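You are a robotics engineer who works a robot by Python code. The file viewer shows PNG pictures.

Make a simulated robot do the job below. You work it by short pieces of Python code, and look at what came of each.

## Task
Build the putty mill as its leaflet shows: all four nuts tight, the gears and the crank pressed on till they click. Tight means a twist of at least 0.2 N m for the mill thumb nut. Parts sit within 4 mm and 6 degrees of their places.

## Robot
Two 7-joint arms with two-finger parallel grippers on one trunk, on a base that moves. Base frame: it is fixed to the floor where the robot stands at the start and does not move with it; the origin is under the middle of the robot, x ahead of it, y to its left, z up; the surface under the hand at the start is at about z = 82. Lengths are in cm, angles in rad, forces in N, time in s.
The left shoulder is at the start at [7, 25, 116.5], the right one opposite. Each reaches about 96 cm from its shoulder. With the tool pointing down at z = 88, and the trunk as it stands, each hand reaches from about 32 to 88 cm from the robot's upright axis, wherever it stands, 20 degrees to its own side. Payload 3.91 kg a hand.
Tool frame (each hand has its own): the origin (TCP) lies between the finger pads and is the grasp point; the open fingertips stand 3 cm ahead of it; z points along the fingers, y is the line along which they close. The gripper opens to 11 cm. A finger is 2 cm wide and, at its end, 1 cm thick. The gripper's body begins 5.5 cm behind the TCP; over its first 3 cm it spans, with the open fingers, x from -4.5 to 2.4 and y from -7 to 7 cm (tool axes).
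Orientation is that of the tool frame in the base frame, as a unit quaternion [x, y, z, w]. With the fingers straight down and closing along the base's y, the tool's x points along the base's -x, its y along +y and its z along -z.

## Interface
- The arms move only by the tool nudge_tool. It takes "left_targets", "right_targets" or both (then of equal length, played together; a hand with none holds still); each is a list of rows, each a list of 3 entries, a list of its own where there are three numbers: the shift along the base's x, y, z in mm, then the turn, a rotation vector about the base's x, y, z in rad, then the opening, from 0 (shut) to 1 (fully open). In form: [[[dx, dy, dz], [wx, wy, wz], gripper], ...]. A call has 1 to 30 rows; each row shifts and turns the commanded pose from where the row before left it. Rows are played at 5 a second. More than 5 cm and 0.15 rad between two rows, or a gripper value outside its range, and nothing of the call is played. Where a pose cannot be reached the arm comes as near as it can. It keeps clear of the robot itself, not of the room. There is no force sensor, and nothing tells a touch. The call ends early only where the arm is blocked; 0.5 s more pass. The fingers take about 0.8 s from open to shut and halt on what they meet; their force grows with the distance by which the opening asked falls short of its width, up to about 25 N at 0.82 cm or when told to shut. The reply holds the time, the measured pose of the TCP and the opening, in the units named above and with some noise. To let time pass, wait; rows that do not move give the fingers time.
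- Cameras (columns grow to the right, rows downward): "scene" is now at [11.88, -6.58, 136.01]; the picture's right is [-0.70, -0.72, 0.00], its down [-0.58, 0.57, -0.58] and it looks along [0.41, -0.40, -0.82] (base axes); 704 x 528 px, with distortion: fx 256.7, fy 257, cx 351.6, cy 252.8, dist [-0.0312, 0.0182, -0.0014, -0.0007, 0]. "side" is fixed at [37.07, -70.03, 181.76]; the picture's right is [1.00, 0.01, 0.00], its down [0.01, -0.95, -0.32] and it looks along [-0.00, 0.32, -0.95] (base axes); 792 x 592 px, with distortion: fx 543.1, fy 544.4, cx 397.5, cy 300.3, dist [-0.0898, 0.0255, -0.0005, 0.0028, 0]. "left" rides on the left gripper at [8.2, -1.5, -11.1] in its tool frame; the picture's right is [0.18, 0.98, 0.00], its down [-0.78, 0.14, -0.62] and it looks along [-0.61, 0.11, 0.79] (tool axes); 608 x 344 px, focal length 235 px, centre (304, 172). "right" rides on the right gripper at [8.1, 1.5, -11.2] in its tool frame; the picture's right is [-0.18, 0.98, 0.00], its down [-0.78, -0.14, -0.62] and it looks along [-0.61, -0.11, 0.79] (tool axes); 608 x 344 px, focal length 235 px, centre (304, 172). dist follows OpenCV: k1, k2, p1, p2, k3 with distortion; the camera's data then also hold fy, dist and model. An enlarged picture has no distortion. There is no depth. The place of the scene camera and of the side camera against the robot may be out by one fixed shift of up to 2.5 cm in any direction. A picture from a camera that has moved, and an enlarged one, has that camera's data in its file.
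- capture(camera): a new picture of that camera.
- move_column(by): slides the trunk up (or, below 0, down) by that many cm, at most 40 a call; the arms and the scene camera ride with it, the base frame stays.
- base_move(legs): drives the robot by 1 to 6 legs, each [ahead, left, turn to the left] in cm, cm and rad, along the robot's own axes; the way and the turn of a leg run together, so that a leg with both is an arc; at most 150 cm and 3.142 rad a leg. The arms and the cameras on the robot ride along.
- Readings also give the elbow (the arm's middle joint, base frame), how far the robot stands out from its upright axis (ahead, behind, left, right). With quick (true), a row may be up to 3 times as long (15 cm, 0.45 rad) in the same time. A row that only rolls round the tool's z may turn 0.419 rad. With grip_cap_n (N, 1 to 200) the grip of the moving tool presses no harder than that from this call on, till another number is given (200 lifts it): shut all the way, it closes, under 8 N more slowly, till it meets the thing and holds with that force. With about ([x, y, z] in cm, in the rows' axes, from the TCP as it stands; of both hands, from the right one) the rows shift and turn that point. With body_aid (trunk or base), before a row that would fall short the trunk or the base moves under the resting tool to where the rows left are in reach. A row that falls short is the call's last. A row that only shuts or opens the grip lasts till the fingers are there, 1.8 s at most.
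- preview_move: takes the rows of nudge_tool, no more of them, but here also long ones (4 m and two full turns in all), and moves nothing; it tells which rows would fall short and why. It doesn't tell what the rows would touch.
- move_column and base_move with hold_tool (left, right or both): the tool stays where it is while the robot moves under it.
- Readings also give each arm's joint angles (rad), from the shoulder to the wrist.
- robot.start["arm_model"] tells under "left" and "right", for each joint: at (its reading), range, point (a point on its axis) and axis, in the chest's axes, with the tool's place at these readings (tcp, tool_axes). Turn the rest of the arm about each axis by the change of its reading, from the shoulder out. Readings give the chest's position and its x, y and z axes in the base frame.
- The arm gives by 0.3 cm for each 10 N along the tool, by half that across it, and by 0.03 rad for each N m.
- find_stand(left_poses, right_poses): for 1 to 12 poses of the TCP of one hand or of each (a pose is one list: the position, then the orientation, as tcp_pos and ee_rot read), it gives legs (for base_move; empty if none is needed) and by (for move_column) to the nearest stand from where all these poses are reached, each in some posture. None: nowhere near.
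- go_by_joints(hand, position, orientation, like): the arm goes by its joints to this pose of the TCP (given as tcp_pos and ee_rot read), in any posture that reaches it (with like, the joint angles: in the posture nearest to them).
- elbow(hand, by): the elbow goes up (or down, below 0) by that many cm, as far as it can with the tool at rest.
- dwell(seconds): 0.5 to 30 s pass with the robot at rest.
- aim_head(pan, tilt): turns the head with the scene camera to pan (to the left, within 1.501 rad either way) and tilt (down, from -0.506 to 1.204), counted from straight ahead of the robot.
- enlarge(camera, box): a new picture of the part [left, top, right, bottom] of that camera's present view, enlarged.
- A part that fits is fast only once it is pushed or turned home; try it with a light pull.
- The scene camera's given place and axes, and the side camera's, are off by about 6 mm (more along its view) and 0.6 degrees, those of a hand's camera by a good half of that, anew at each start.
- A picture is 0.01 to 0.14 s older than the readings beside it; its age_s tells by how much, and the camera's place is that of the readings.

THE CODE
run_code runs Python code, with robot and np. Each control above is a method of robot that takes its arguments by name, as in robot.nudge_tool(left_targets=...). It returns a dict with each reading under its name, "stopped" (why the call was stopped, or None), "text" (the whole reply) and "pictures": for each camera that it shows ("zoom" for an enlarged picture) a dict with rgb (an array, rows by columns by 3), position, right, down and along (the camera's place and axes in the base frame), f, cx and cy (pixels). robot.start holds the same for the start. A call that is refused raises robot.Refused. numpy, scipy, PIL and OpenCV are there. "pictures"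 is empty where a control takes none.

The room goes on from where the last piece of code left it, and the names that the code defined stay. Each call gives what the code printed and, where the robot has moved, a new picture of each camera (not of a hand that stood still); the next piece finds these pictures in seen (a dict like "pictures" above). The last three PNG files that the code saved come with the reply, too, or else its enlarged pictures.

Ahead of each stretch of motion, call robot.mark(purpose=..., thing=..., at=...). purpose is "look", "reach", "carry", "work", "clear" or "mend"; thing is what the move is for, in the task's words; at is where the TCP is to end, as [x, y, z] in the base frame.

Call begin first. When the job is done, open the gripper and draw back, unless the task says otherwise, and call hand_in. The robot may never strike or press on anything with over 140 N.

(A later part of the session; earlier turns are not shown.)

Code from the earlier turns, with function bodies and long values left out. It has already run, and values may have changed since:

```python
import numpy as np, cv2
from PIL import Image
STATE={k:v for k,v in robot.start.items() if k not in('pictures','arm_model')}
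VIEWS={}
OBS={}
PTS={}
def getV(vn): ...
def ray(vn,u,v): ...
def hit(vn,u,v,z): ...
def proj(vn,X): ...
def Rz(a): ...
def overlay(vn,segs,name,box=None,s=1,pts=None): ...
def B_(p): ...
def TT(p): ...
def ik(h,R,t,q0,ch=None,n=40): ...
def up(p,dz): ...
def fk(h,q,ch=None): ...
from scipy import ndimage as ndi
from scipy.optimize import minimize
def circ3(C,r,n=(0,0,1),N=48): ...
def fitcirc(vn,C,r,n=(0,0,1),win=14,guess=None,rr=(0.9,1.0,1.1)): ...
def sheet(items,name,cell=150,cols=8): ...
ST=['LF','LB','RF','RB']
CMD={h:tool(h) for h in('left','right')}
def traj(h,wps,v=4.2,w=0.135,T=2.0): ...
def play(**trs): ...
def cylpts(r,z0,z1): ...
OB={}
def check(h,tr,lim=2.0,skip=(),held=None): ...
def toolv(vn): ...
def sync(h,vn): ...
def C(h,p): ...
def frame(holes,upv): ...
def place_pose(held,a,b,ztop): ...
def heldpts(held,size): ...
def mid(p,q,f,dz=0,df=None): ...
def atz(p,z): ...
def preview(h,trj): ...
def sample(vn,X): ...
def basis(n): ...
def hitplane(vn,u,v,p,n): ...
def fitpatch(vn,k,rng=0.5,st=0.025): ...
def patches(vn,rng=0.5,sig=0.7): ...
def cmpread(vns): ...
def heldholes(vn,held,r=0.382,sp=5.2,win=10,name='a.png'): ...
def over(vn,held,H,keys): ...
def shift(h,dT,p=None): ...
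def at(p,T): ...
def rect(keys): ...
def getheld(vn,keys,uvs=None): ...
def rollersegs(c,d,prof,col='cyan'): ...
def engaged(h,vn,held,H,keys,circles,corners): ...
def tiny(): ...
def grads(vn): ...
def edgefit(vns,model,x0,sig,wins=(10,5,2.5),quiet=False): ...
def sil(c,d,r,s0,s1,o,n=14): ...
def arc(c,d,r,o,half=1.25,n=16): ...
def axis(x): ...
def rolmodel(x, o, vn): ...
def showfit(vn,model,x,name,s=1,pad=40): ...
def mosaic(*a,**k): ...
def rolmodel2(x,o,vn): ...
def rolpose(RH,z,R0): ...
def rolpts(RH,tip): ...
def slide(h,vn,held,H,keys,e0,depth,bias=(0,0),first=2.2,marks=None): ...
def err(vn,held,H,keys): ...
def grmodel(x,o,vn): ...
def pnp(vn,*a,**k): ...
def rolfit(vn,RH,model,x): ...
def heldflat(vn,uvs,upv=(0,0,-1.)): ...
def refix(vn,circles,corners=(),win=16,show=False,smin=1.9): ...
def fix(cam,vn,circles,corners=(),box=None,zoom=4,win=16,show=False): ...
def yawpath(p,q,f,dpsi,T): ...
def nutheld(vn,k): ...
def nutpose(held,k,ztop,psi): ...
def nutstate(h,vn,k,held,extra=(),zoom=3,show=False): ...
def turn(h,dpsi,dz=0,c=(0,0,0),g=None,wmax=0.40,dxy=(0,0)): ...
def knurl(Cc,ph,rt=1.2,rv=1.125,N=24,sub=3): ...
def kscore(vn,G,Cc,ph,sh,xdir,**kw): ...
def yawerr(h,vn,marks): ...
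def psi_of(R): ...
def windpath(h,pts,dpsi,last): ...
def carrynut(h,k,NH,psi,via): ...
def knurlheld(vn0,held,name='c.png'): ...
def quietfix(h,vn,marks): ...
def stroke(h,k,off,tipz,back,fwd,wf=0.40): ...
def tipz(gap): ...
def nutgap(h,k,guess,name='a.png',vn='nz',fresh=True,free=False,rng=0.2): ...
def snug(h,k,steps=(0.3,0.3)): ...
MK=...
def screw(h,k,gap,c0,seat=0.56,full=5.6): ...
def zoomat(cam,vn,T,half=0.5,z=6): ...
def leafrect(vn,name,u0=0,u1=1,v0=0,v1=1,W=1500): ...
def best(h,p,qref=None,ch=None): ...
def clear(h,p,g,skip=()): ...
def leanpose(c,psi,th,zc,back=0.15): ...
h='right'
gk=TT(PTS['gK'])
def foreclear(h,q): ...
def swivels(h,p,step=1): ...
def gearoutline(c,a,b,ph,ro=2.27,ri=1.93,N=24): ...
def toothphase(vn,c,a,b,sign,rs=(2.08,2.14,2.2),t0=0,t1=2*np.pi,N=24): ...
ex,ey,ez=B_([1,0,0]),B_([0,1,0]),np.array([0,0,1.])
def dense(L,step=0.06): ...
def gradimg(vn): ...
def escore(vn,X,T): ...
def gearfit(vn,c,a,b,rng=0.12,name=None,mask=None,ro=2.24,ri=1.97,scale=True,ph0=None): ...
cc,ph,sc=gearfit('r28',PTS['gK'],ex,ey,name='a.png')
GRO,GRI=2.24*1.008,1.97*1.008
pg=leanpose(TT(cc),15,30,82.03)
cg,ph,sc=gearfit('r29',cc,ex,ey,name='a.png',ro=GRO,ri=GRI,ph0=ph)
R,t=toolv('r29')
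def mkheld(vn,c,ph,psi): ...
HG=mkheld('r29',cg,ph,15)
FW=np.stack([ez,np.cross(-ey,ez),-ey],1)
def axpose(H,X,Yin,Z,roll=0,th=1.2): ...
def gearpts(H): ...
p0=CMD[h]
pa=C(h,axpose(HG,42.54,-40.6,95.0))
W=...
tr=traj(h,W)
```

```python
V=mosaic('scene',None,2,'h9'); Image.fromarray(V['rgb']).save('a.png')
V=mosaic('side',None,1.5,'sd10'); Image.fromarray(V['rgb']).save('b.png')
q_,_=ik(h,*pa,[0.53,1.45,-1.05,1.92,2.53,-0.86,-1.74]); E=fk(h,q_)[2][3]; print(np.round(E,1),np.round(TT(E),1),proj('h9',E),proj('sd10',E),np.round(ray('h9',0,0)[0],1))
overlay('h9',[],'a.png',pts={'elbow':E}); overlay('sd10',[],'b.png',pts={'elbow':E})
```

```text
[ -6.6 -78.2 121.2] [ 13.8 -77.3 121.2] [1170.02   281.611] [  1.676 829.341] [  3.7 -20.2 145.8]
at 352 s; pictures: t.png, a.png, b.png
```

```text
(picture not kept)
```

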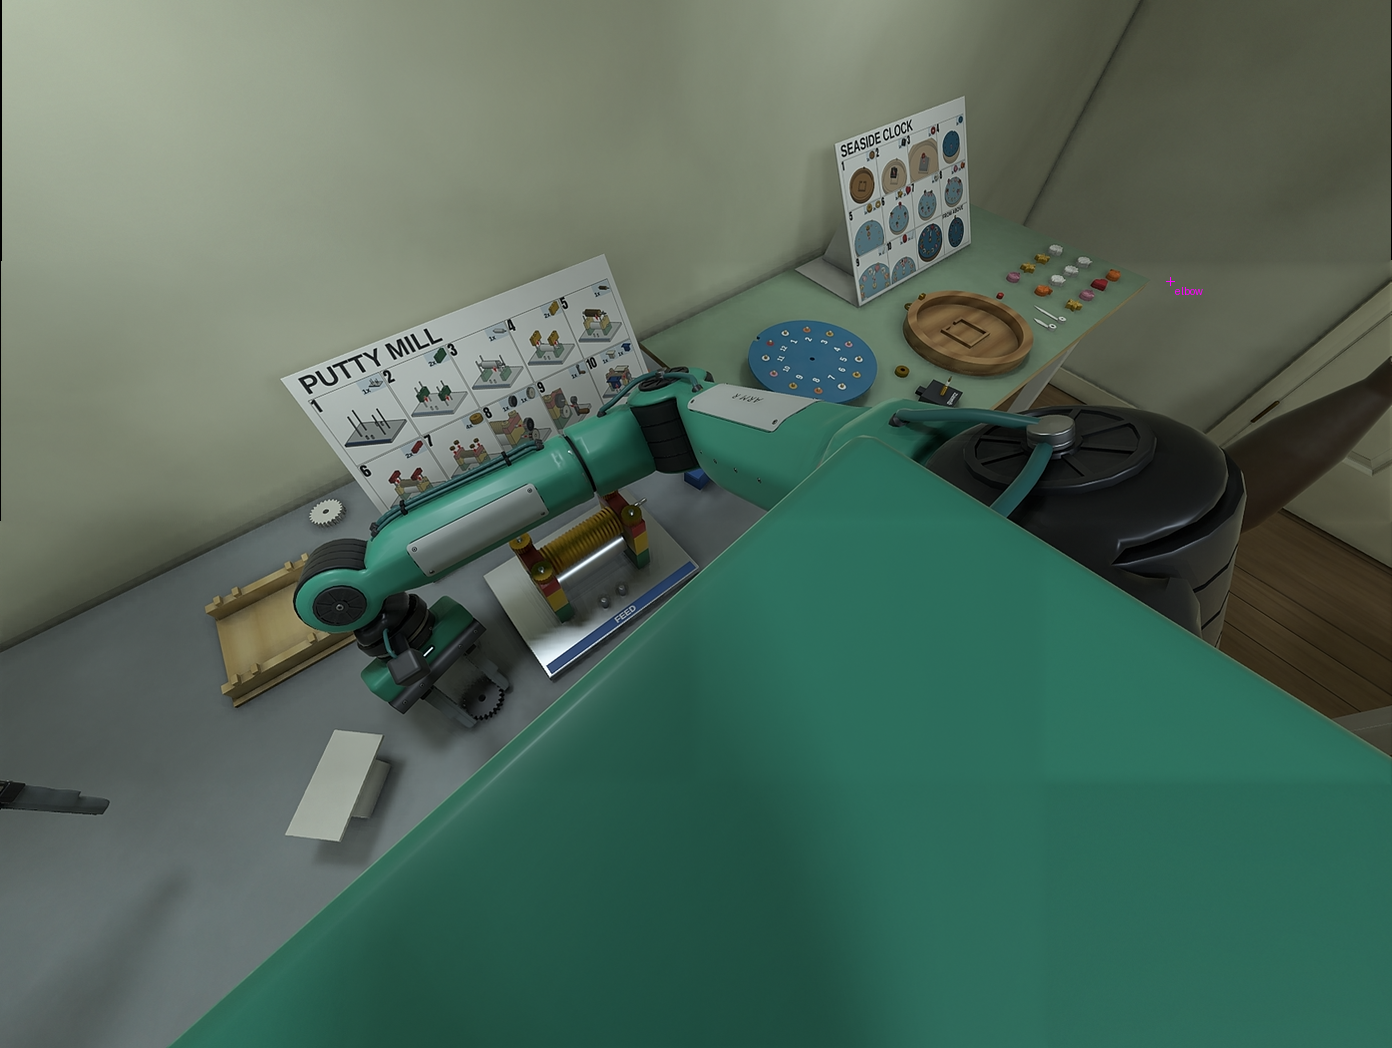

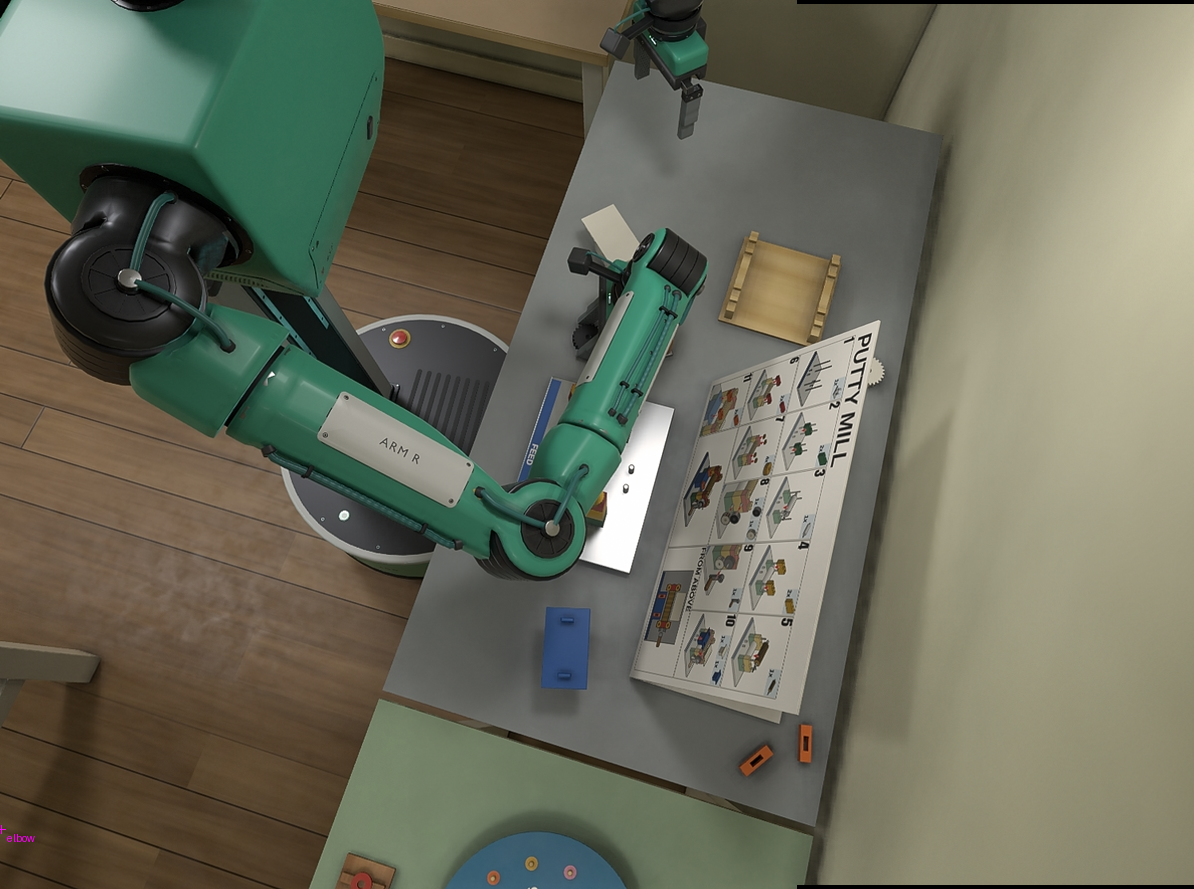

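```python
for uv in((1385,385),(1240,490)):
    o,d=ray('h9',*uv); print(np.round(d,3),'az',np.rad2deg(np.arctan2(d[1],d[0])),'floor hit',np.round(hit('h9',*uv,0),0))
print('elbow az',np.rad2deg(np.arctan2(E[1]-o[1],E[0]-o[0])),np.linalg.norm((E-o)[:2]))
P=seen['scene'] if 'scene' in seen else None
Image.fromarray(VIEWS['h0']['rgb']).resize((1000,750)).save('a.png'); Image.fromarray(VIEWS['r26']['rgb']).save('b.png')
segs=[(np.array([o+d*s for s in np.linspace(40,200,40)])*[1,1,0],'magenta')]
print(np.round(proj('r26',segs[0][0][::4])), VIEWS['r26']['rgb'].shape)
print(np.round(hit('sd10',0,885,0)),np.round(hit('sd10',0,885,120)))
```

```text
[-0.397 -0.83  -0.392] az -115.57981051616224 floor hit [-144. -329.    0.]
[-0.369 -0.757 -0.539] az -115.98931151378467 floor hit [ -96. -225.    0.]
elbow az -100.1449746277188 58.961116743362744
[[698. 248.]
 [717. 334.]
 [734. 408.]
 [749. 473.]
 [762. 530.]
 [774. 580.]
 [784. 625.]
 [793. 666.]
 [802. 702.]
 [809. 735.]] (688, 1818, 3)
[ -91. -107.    0.] [ -7. -82. 120.]
at 352 s; pictures: a.png, b.png
```

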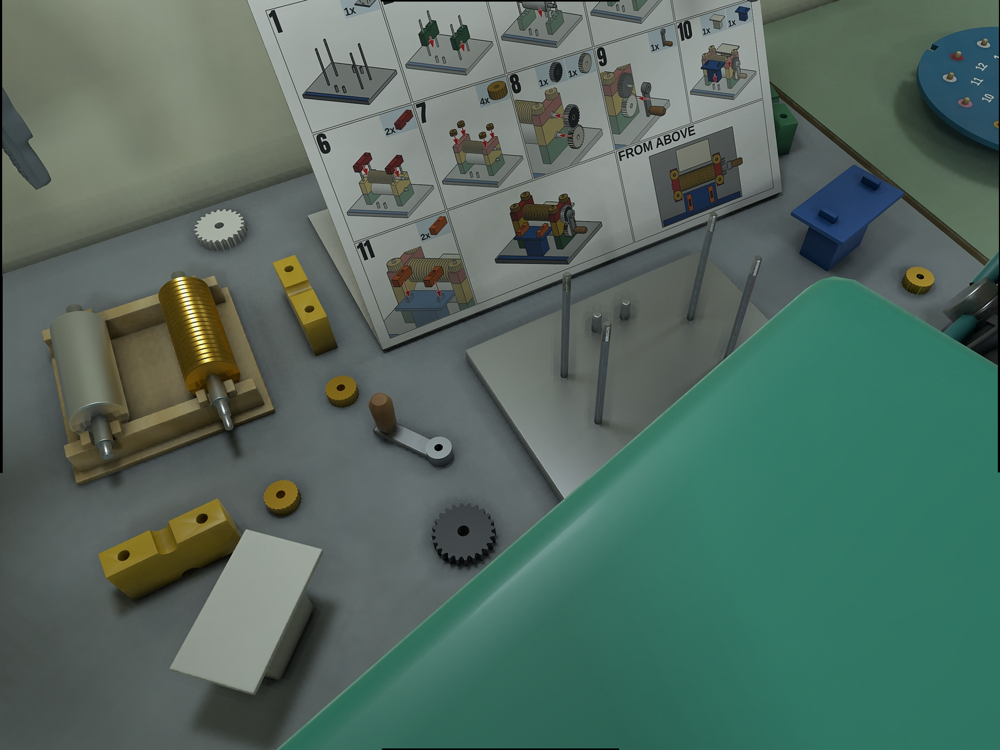

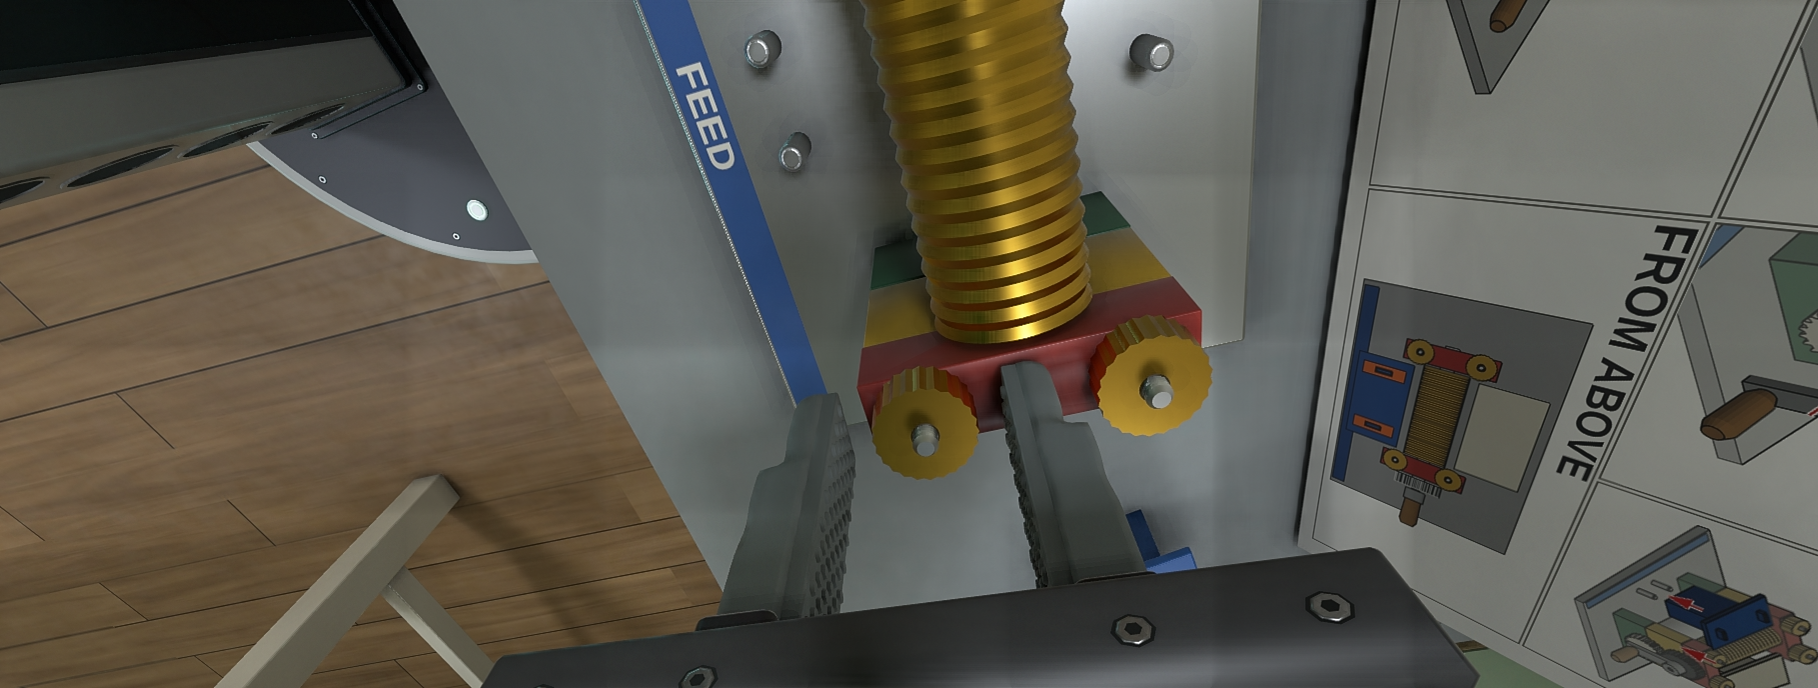

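```python
robot.mark(purpose='carry',thing='black gear',at=[float(x) for x in axpose(HG,42.54,-38.4,91.42)[1]])
play(right=tr); print('elbow',np.round(TT(STATE['right_elbow']),1))
V=mosaic('right',[0,0,608,240],4,'r30'); Image.fromarray(V['rgb']).resize((V['rgb'].shape[1]*3//4,V['rgb'].shape[0]*3//4),Image.LANCZOS).save('a.png')
```

```text
t 357.1 right tcpT [ 42.38 -43.91  95.89] err mm [-1.66  0.55  6.29] mrad [-4.  -3.1  0.8] w 4.09 q [ 0.58  1.47 -1.1   1.95  2.53 -0.84 -1.72] chest z 126.02
elbow [ 13.7 -77.8 121.4]
at 357 s; pictures: scene, right, side, t.png, a.png
```

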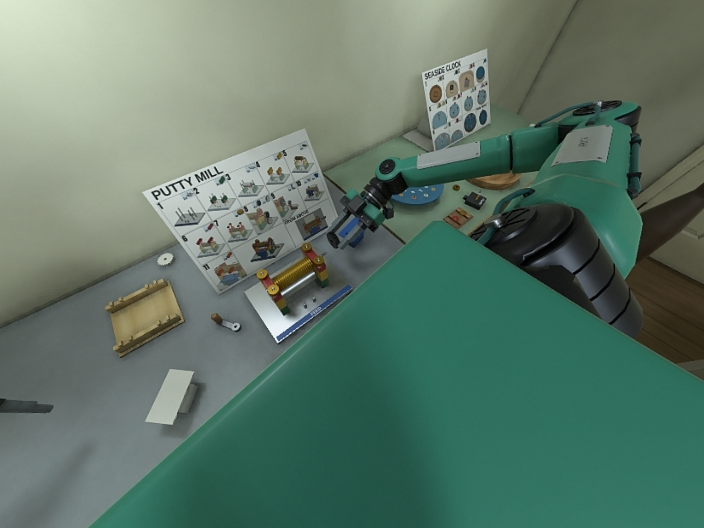

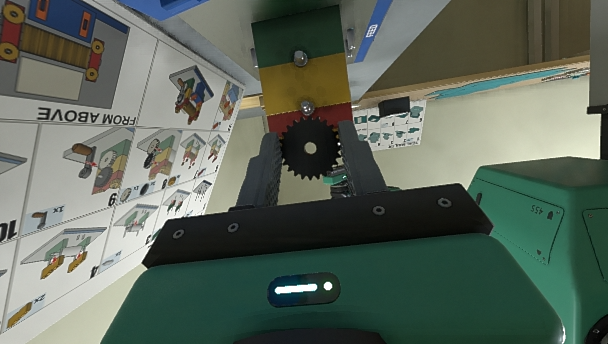

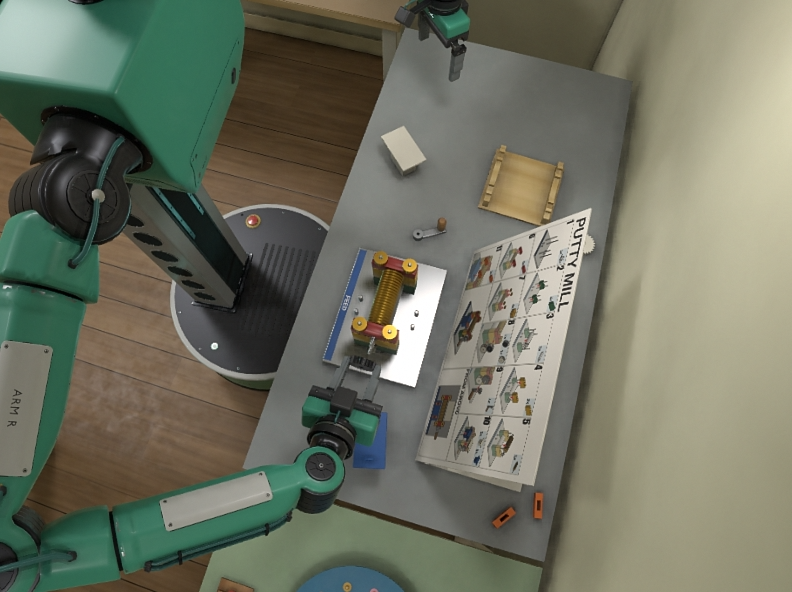

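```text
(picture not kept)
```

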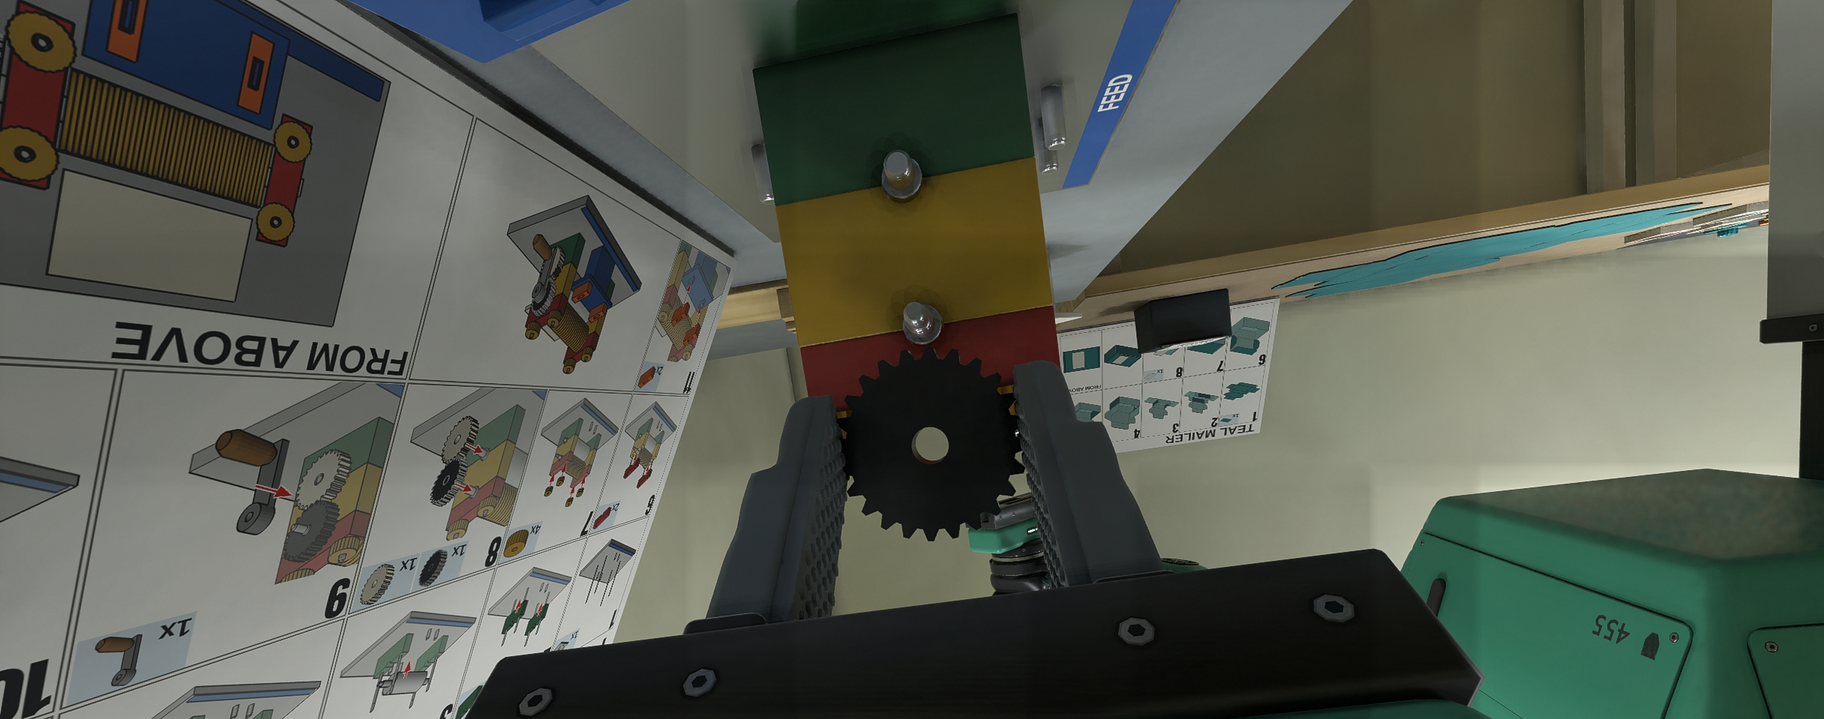

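```python
VIEWS['r30']['loose']=3; refix('r30',MK,['Sb','Sd']); sync(h,'r30')
def heldgear(vn,H,name='a.png',rng=0.04,mask=None):
    R,t=toolv(vn); Fw=R@H['F']; c=R@H['c']+t
    cc,ph,sc=gearfit(vn,c,Fw[:,0],Fw[:,1],rng=rng,name=name,ro=GRO,ri=GRI,ph0=H['ph'],mask=mask)
    return dict(c=R.T@(cc-t),F=H['F'],ph=ph)
H2=heldgear('r30',HG)
fix('side','s8',MK+ST,['Sb','Sd'],box=[290,220,560,480],zoom=6,win=10)
AXU=B_([42.54,-38.71,91.42]); AXL=B_([42.53,-37.45,87.15])
def axsegs(tipU,tipL):
    S=[]
    for C_,r in((tipU,0.2),(tipU+ey*0.1,0.3),(tipU+ey*1.3,0.4),(tipU+ey*2.57,0.6),(tipL,0.3),(tipL+ey*0.1,0.4),(tipL+ey*1.22,0.6)):
        L=circ3(C_,r,ey); S.append((np.vstack([L,L[:1]]),'magenta'))
    return S
U=proj('r30',np.array([AXU,AXL])); bx=(U[:,0].min()-70,U[:,1].min()-50,U[:,0].max()+70,U[:,1].max()+70); overlay('r30',axsegs(AXU,AXL),'b.png',box=bx,s=3); overlay('r30',[],'b0.png',box=bx,s=3)
U=proj('s8',AXU); bx=(U[0]-80,U[1]-120,U[0]+100,U[1]+60); overlay('s8',axsegs(AXU,AXL),'c.png',box=bx,s=4.5); overlay('s8',[],'c0.png',box=bx,s=4.5)
def side(names,out):
    ims=[Image.open(n) for n in names]; S=Image.new('RGB',(sum(i.width for i in ims),max(i.height for i in ims))); x=0
    for i in ims: S.paste(i,(x,0)); x+=i.width
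    S.save(out)
side(['b0.png','b.png'],'d.png'); side(['c0.png','c.png'],'e.png'); Image.open('a.png').save('f.png')
```

```text
r30 pnp 10 pts, median err 0.42 [] [ 0.9 -2.6 -1.4] [-1.   1.8  0.3]
    ['L08', 'L09', 'L12', 'L13', 'L14', 'L16', 'L17', 'L18', 'PF1', 'Sd']
offset cmd-true mm [ 1.55  0.95 -4.99] mrad [4.7 1.8 1.7]
r30 gear d mm [-0.08  0.04] phase -7.9 scale 0.995 score 3.03
s8 pnp 33 pts, median err 0.17 [] [ 0.  -0.2 -0.2] [0.2 0.  0.1]
    ['L00', 'L01', 'L02', 'L03', 'L04', 'L05', 'L06', 'L07', 'L08', 'L09', 'L10', 'L11', 'L12', 'L13', 'L14', 'L15', 'L16', 'L17', 'L18', 'L19', 'L20', 'L21', 'L22', 'L23', 'FEED', 'PB1', 'PB2', 'LF', 'LB', 'RF', 'RB', 'Sb', 'Sd']
at 357 s; pictures: d.png, e.png, f.png
```

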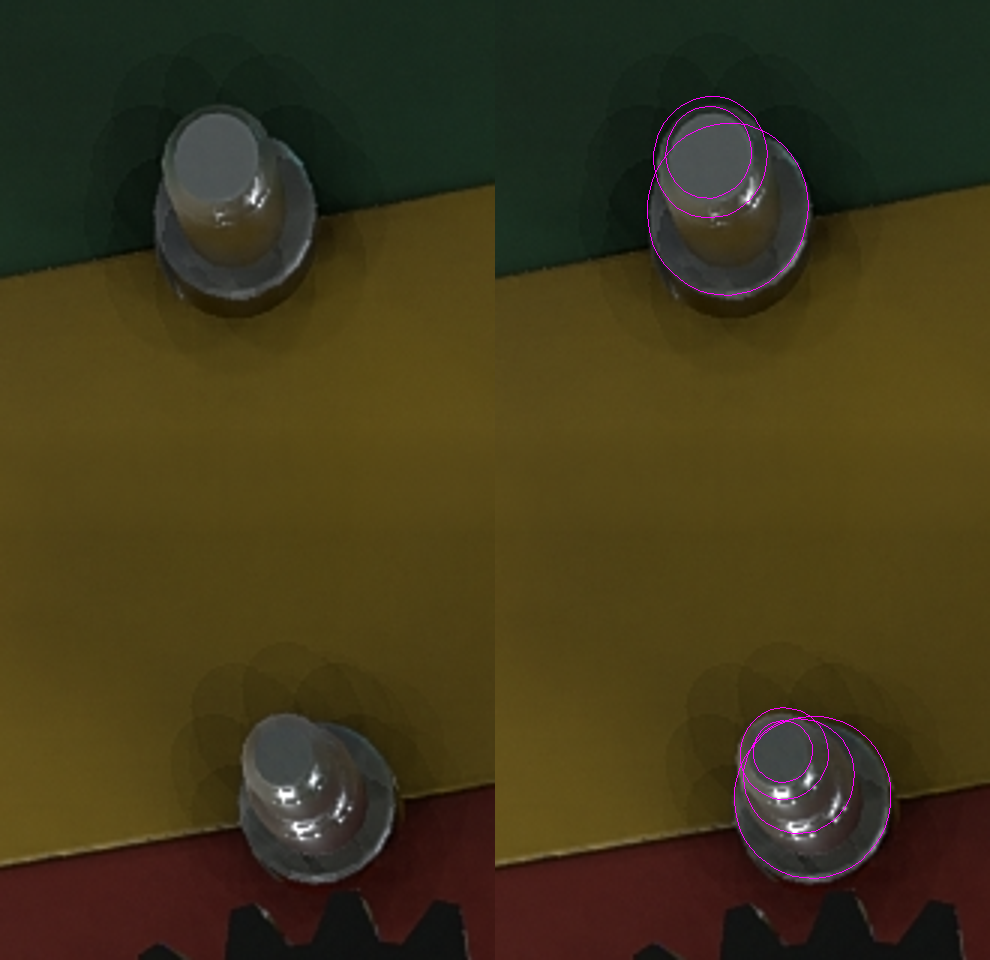

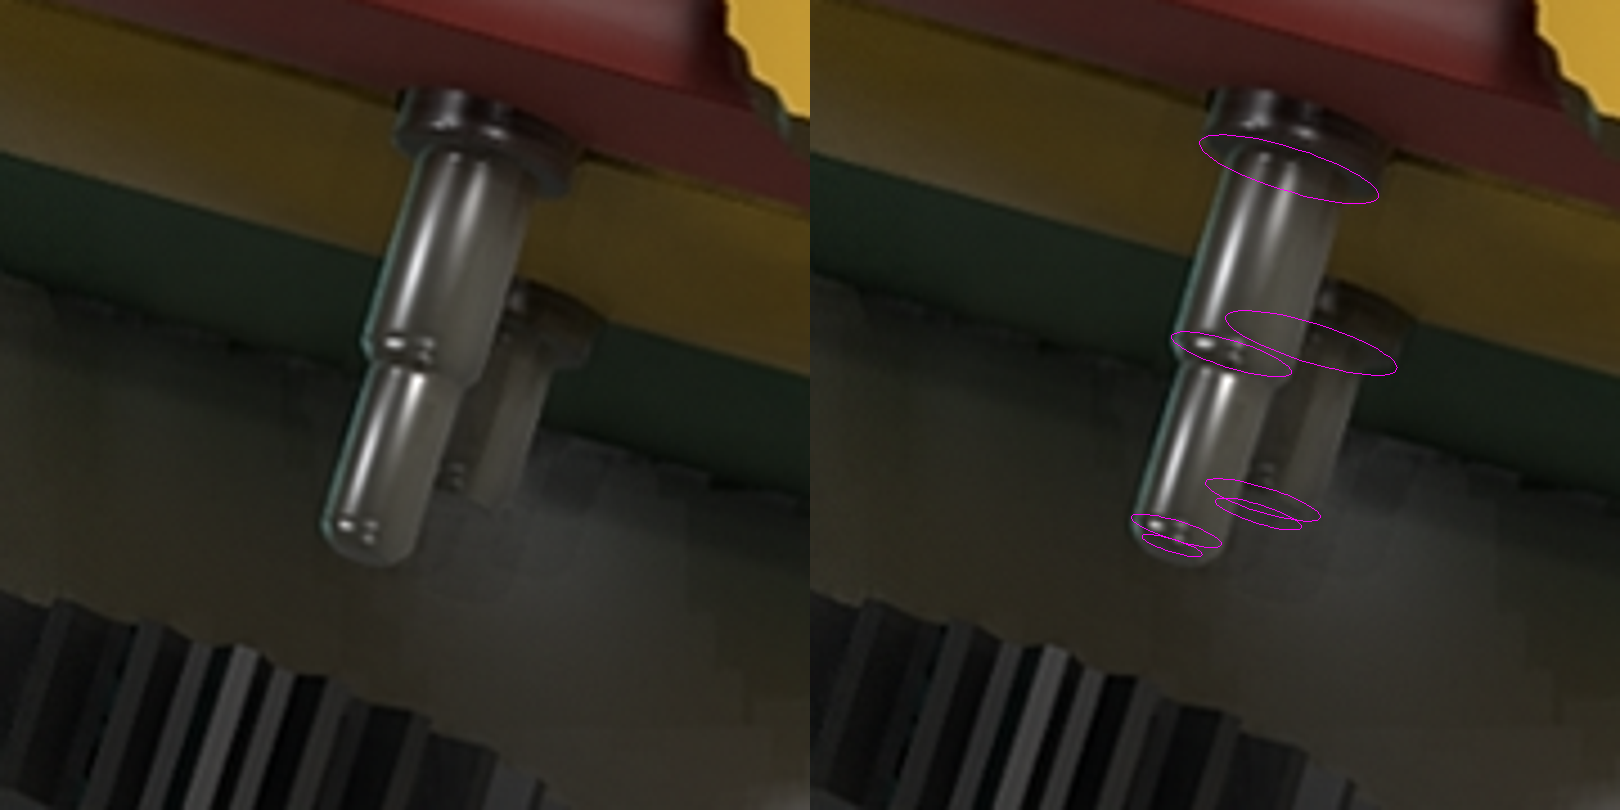

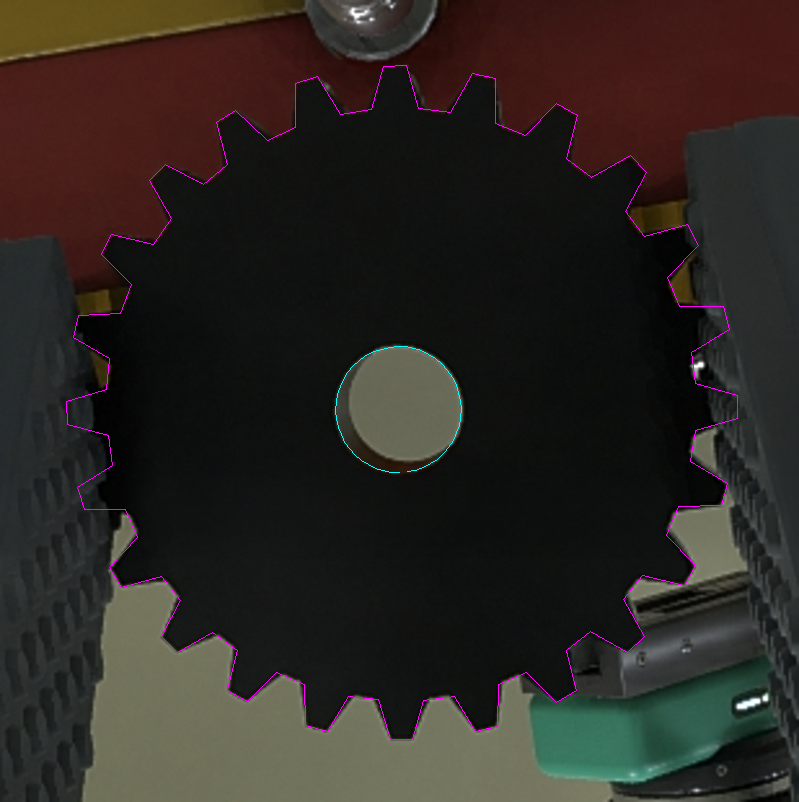

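```python
def tipfit(vn,C_,r,win=6):
    F=fitcirc(vn,C_,r,n=ey,win=win); P=hitplane(vn,*F['uv'],C_,ey); return P,F
AXU=B_([42.54,-38.77,91.42]); AXL=B_([42.53,-37.43,87.15])
AXU,FU=tipfit('r30',AXU,0.2); AXL,FL=tipfit('r30',AXL,0.285); print(np.round(TT(AXU),3),FU['r'],np.round(TT(AXL),3),FL['r'])
# check in the side view
overlay('s8',axsegs(AXU,AXL),'c.png',box=bx,s=4.5)
sheet([('r30','U',FU),('r30','L',FL)],'b.png',cell=250)
HG=H2; au=TT(AXU); al=TT(AXL)
pb=C(h,axpose(HG,au[0],au[1]-0.3,au[2])); p0=CMD[h]
tr=traj(h,[(shift(h,[0,-0.6,0.5],pb),0,1.6),(pb,0,0.6)],T=1.5); check(h,tr,held=gearpts(HG),lim=2)
play(right=tr)
def relfix(vn,use=('AL',)):
    mosaic('right',[0,0,608,240],4,vn); VIEWS[vn]['loose']=3; refix(vn,MK,['Sb','Sd'])
    for k in use:
        P,r={'AL':(AXL,0.285),'AU':(AXU,0.2)}[k]; PTS[k]=P; F=fitcirc(vn,P,r,n=ey,win=5)
        if F and abs(F['r']/r-1)<0.1: OBS[(vn,k)]=(*F['uv'],0.25); print(k,'d px',np.round(F['d'],1),'r %.3f'%F['r'])
    pnp(vn)
relfix('r31'); H3=heldgear('r31',HG)
def gearpos(vn,H,A,th=1.2):
    R,t=toolv(vn); n=R@H['F'][:,2]; c=R@H['c']+t-n*th; e=TT(c-A); print('inner face centre - tip mm',np.round(e*10,2),'Y %.2f'%TT(c)[1],'axis tilt mrad',np.round(TT(n)[[0,2]]*1000,1),'true-cmd mm',np.round(TT(t-CMD['right'][1])*10,2)); return e
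e=gearpos('r31',H3,AXU)
P,F=tipfit('r31',AXU,0.2,3); print('tip seen through hole',np.round(TT(P-AXU)*10,2),F['r'])
```

```text
[ 42.621 -38.77   91.478] 0.2500147595197887 [ 42.519 -37.43   87.207] 0.31230949311045314
right 5 rows; near: {('held', 'axG'): (1.01, 4), ('fing', 'axG'): (0.49, 4), ('held', 'axS'): (1.9, 4)} | joint margin 0.33 (5, 0) end q [ 0.55  1.38 -1.13  1.88  2.5  -0.82 -1.75]
t 358.4 right tcpT [ 42.5  -42.21  92.41] err mm [-2.46  0.89  5.85] mrad [ 3.8  3.8 -5.3] w 4.09 q [ 0.55  1.39 -1.12  1.91  2.49 -0.8  -1.74] chest z 126.02
r31 pnp 16 pts, median err 0.34 [] [ 1.2 -1.  -1.9] [0.6 0.1 1.7]
    ['L00', 'L01', 'L02', 'L04', 'L05', 'L06', 'L08', 'L09', 'L10', 'L12', 'L13', 'L14', 'L17', 'L18', 'PF1', 'PF2']
r31 pnp 16 pts, median err 0.34 [] [ 1.2 -1.  -1.9] [0.6 0.1 1.7]
r31 gear d mm [0.01 0.01] phase -8.0 scale 0.997 score 2.83
inner face centre - tip mm [ 0.4  -2.5  -0.96] Y -39.02 axis tilt mrad [-4.7 -6.5] true-cmd mm [-1.25 -0.5   3.8 ]
tip seen through hole [-0.23  0.   -0.46] 0.19713606651541996
at 358 s; pictures: scene, right, side, b.png, t.png, a.png
```

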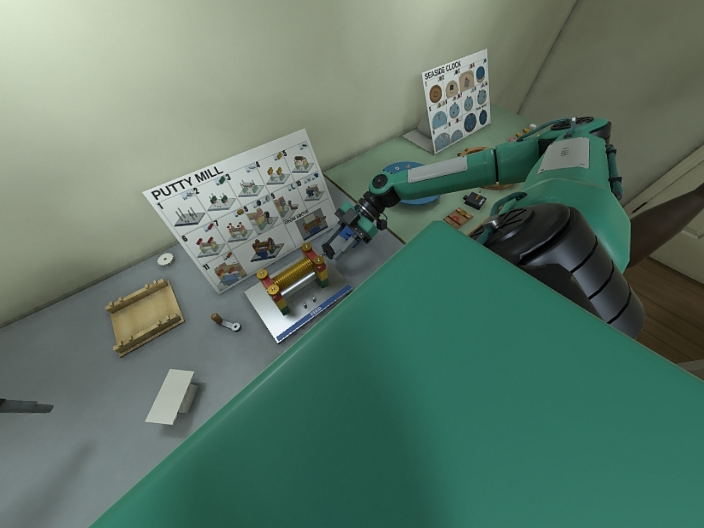

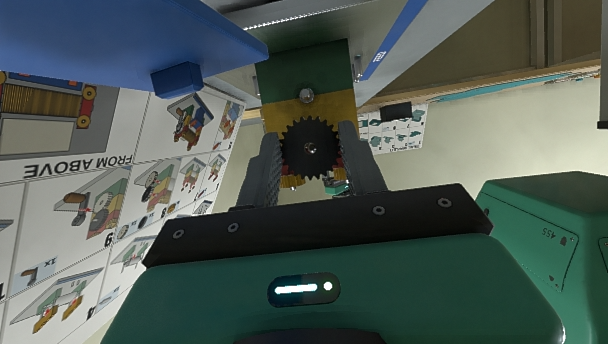

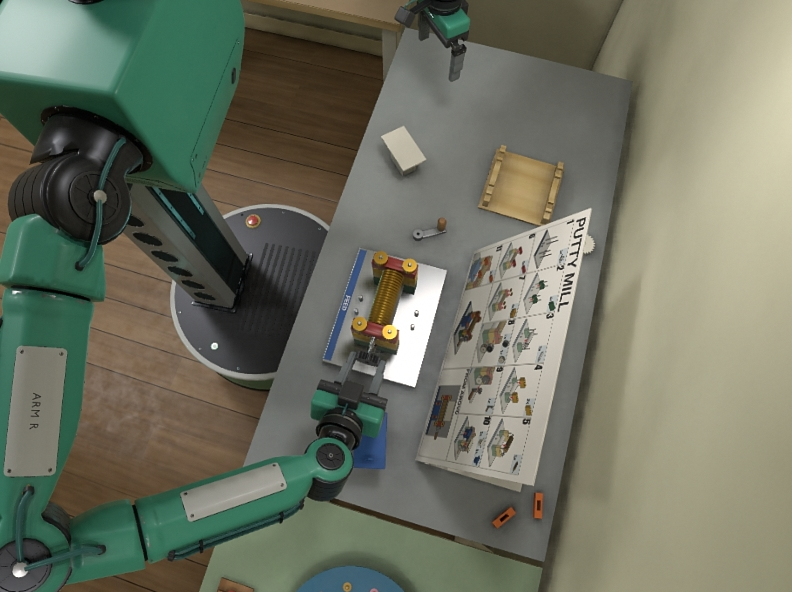

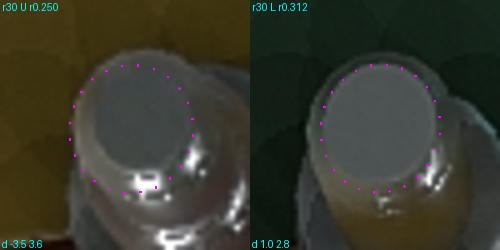

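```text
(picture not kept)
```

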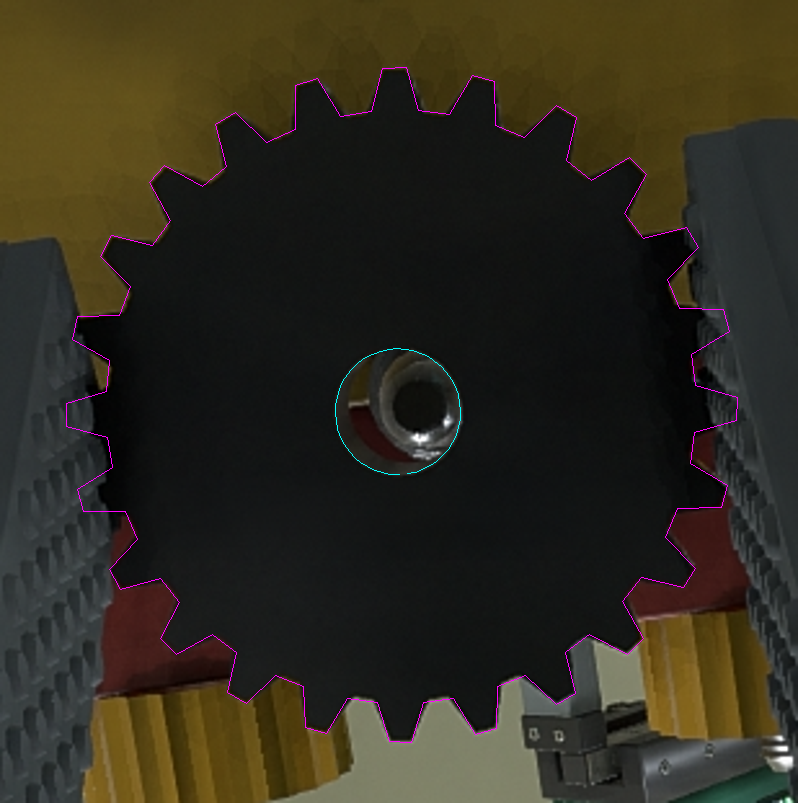

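```python
AXU=P.copy(); au=TT(AXU); HG=H3; sync(h,'r31')
p1=C(h,axpose(HG,au[0]-0.01,-38.85,au[2])); p2=C(h,axpose(HG,au[0]-0.01,-37.75,au[2]))
robot.mark(purpose='work',thing='black gear',at=[float(x) for x in axpose(HG,au[0],-36.0,au[2])[1]])
play(right=traj(h,[(p1,0,0.3),(p2,0,0.5)],T=1.5))
relfix('r32',use=()); H3=heldgear('r32',HG); e=gearpos('r32',H3,AXU)
P,F=tipfit('r32',AXU,0.2,3); print('tip seen through hole',np.round(TT(P-AXU)*10,2),F['r'])
def holezoom(vn,H,name,segs=()):
    R,t=toolv(vn); c=R@H['c']+t; u,v=proj(vn,c); overlay(vn,list(segs),name,box=(u-45,v-45,u+45,v+45),s=6)
holezoom('r32',H3,'b.png',[(circ3(P,0.2,ey),'magenta')])
```

```text
offset cmd-true mm [ 1.25  0.5  -3.8 ] mrad [-1.9 -3.5  6.4]
t 359.9 right tcpT [ 42.53 -40.97  92.48] err mm [-1.54  0.54  5.83] mrad [ 3.2  3.8 -2.4] w 4.09 q [ 0.56  1.38 -1.12  1.93  2.45 -0.79 -1.7 ] chest z 126.02
r32 pnp 8 pts, median err 0.53 [] [ 0.6 -2.8 -2. ] [-0.5 -0.2  0.4]
    ['L08', 'L09', 'L12', 'L13', 'L14', 'L17', 'PF1', 'PF2']
r32 pnp 8 pts, median err 0.53 [] [ 0.6 -2.8 -2. ] [-0.5 -0.2  0.4]
r32 gear d mm [-0.02 -0.02] phase -7.9 scale 0.997 score 2.55
inner face centre - tip mm [ 0.37 10.11  0.6 ] Y -37.76 axis tilt mrad [ 2.7 -1. ] true-cmd mm [-0.71 -0.6   4.38]
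tip seen through hole [-0.08 -0.   -0.03] 0.20051772249482935
at 360 s; pictures: scene, right, side, t.png, a.png, b.png
```

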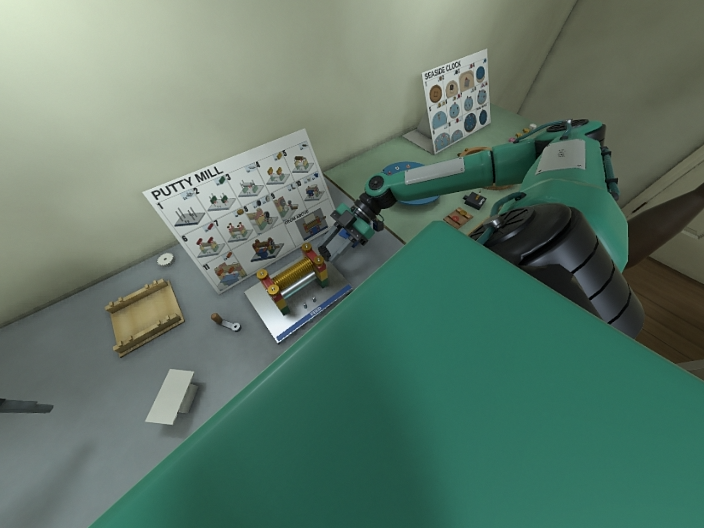

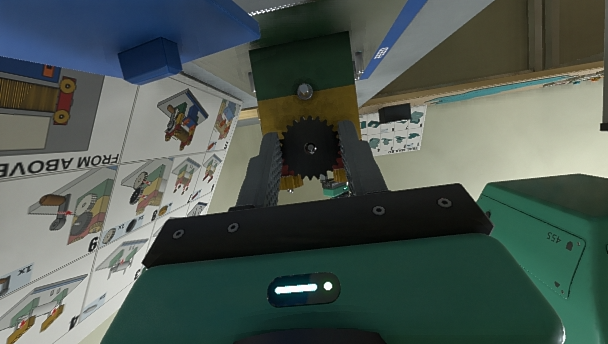

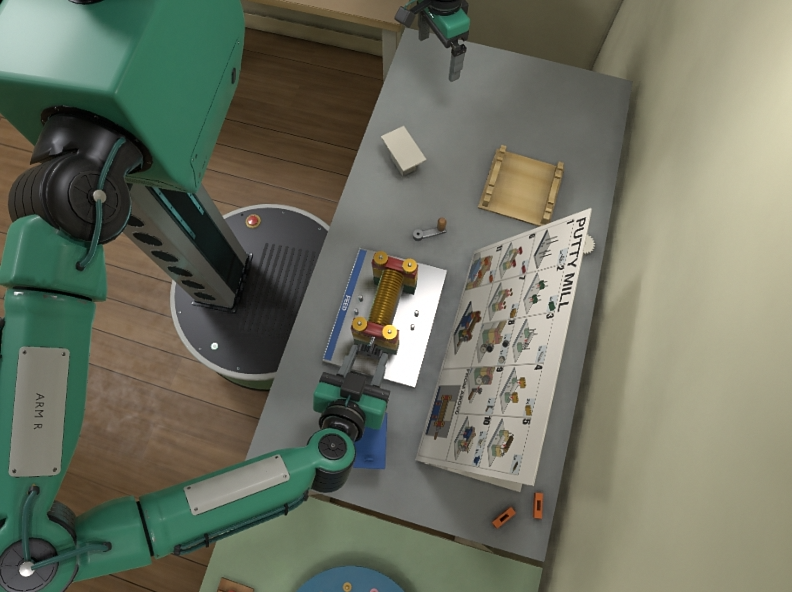

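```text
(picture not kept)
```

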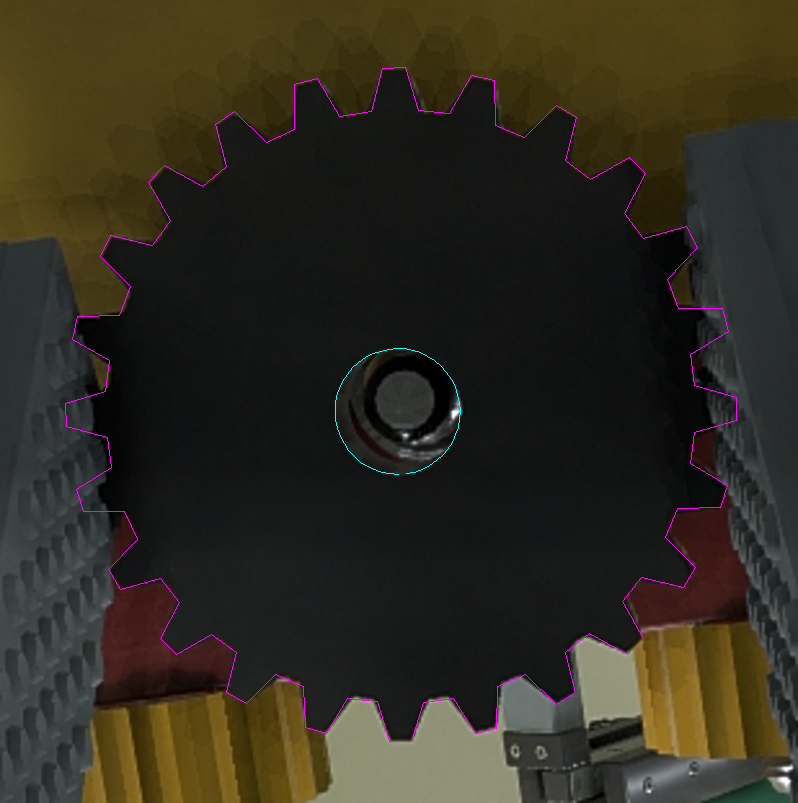

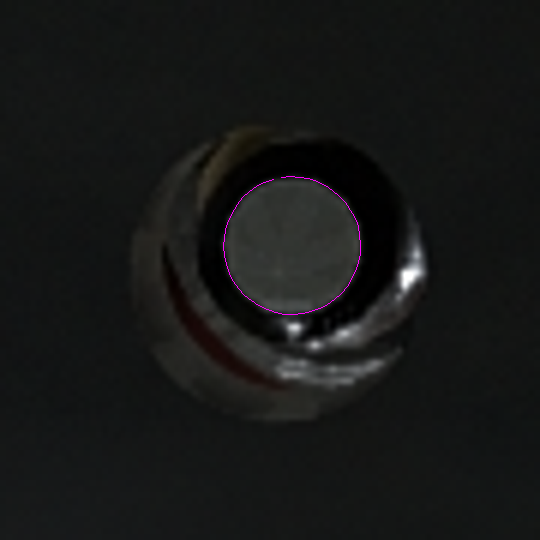

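```python
p0=CMD[h]; cor=np.array([-0.035,0,-0.05])
play(right=traj(h,[(shift(h,cor+[0,0.35,0]),0,0.2),(shift(h,cor+[0,1.5,0]),0,0.4),(shift(h,cor+[0,2.2,0]),0,0.22)],T=1.5))
relfix('r33',use=()); H3=heldgear('r33',HG); e=gearpos('r33',H3,AXU)
def sideax(vn,name='c.png',segs=None):
    fix('side',vn,MK+ST,['Sb','Sd'],box=[300,230,480,420],zoom=6,win=4)
    U=proj(vn,B_([42.56,-36.8,91.4])); bx=(U[0]-130,U[1]-130,U[0]+130,U[1]+130)
    S=[(np.array([B_([x,y,91.43]) for x in(41.9,43.3)]),'magenta' if abs(y*2-round(y*2))<1e-6 and round(y*2)%2==0 else 'cyan') for y in np.arange(-39,-35.4,0.5)]
    overlay(vn,S if segs is None else segs,'c1.png',box=bx,s=3.2); overlay(vn,[],'c0.png',box=bx,s=3.2); side(['c0.png','c1.png'],name)
sideax('s9')
```

```text
t 362.0 right tcpT [ 42.51 -39.27  92.54] err mm [-1.4  -4.44  6.93] mrad [ 1.2  4.1 -0.4] w 4.09 q [ 0.61  1.35 -1.17  1.95  2.42 -0.75 -1.65] chest z 126.07
r33 pnp 1 pts, median err 0.09 [] [ 0.9 -2.  -1.7] [-2.2  1.7 -3.7]
    ['L12']
r33 pnp 1 pts, median err 0.09 [] [ 0.9 -2.  -1.7] [-2.2  1.7 -3.7]
r33 gear d mm [ 0.01 -0.08] phase -7.8 scale 0.997 score 1.86
inner face centre - tip mm [-0.98 27.67  0.24] Y -36.00 axis tilt mrad [0.6 3.1] true-cmd mm [-1.84 -5.    4.62]
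s9 pnp 16 pts, median err 0.25 [] [ 0.8 -0.2  0.4] [0.1 0.8 0.2]
    ['L04', 'L08', 'L12', 'L13', 'L16', 'L17', 'FEED', 'PF1', 'PF2', 'PB1', 'PB2', 'LF', 'LB', 'RF', 'RB', 'Sd']
at 362 s; pictures: scene, right, side, c1.png, c0.png, c.png
```

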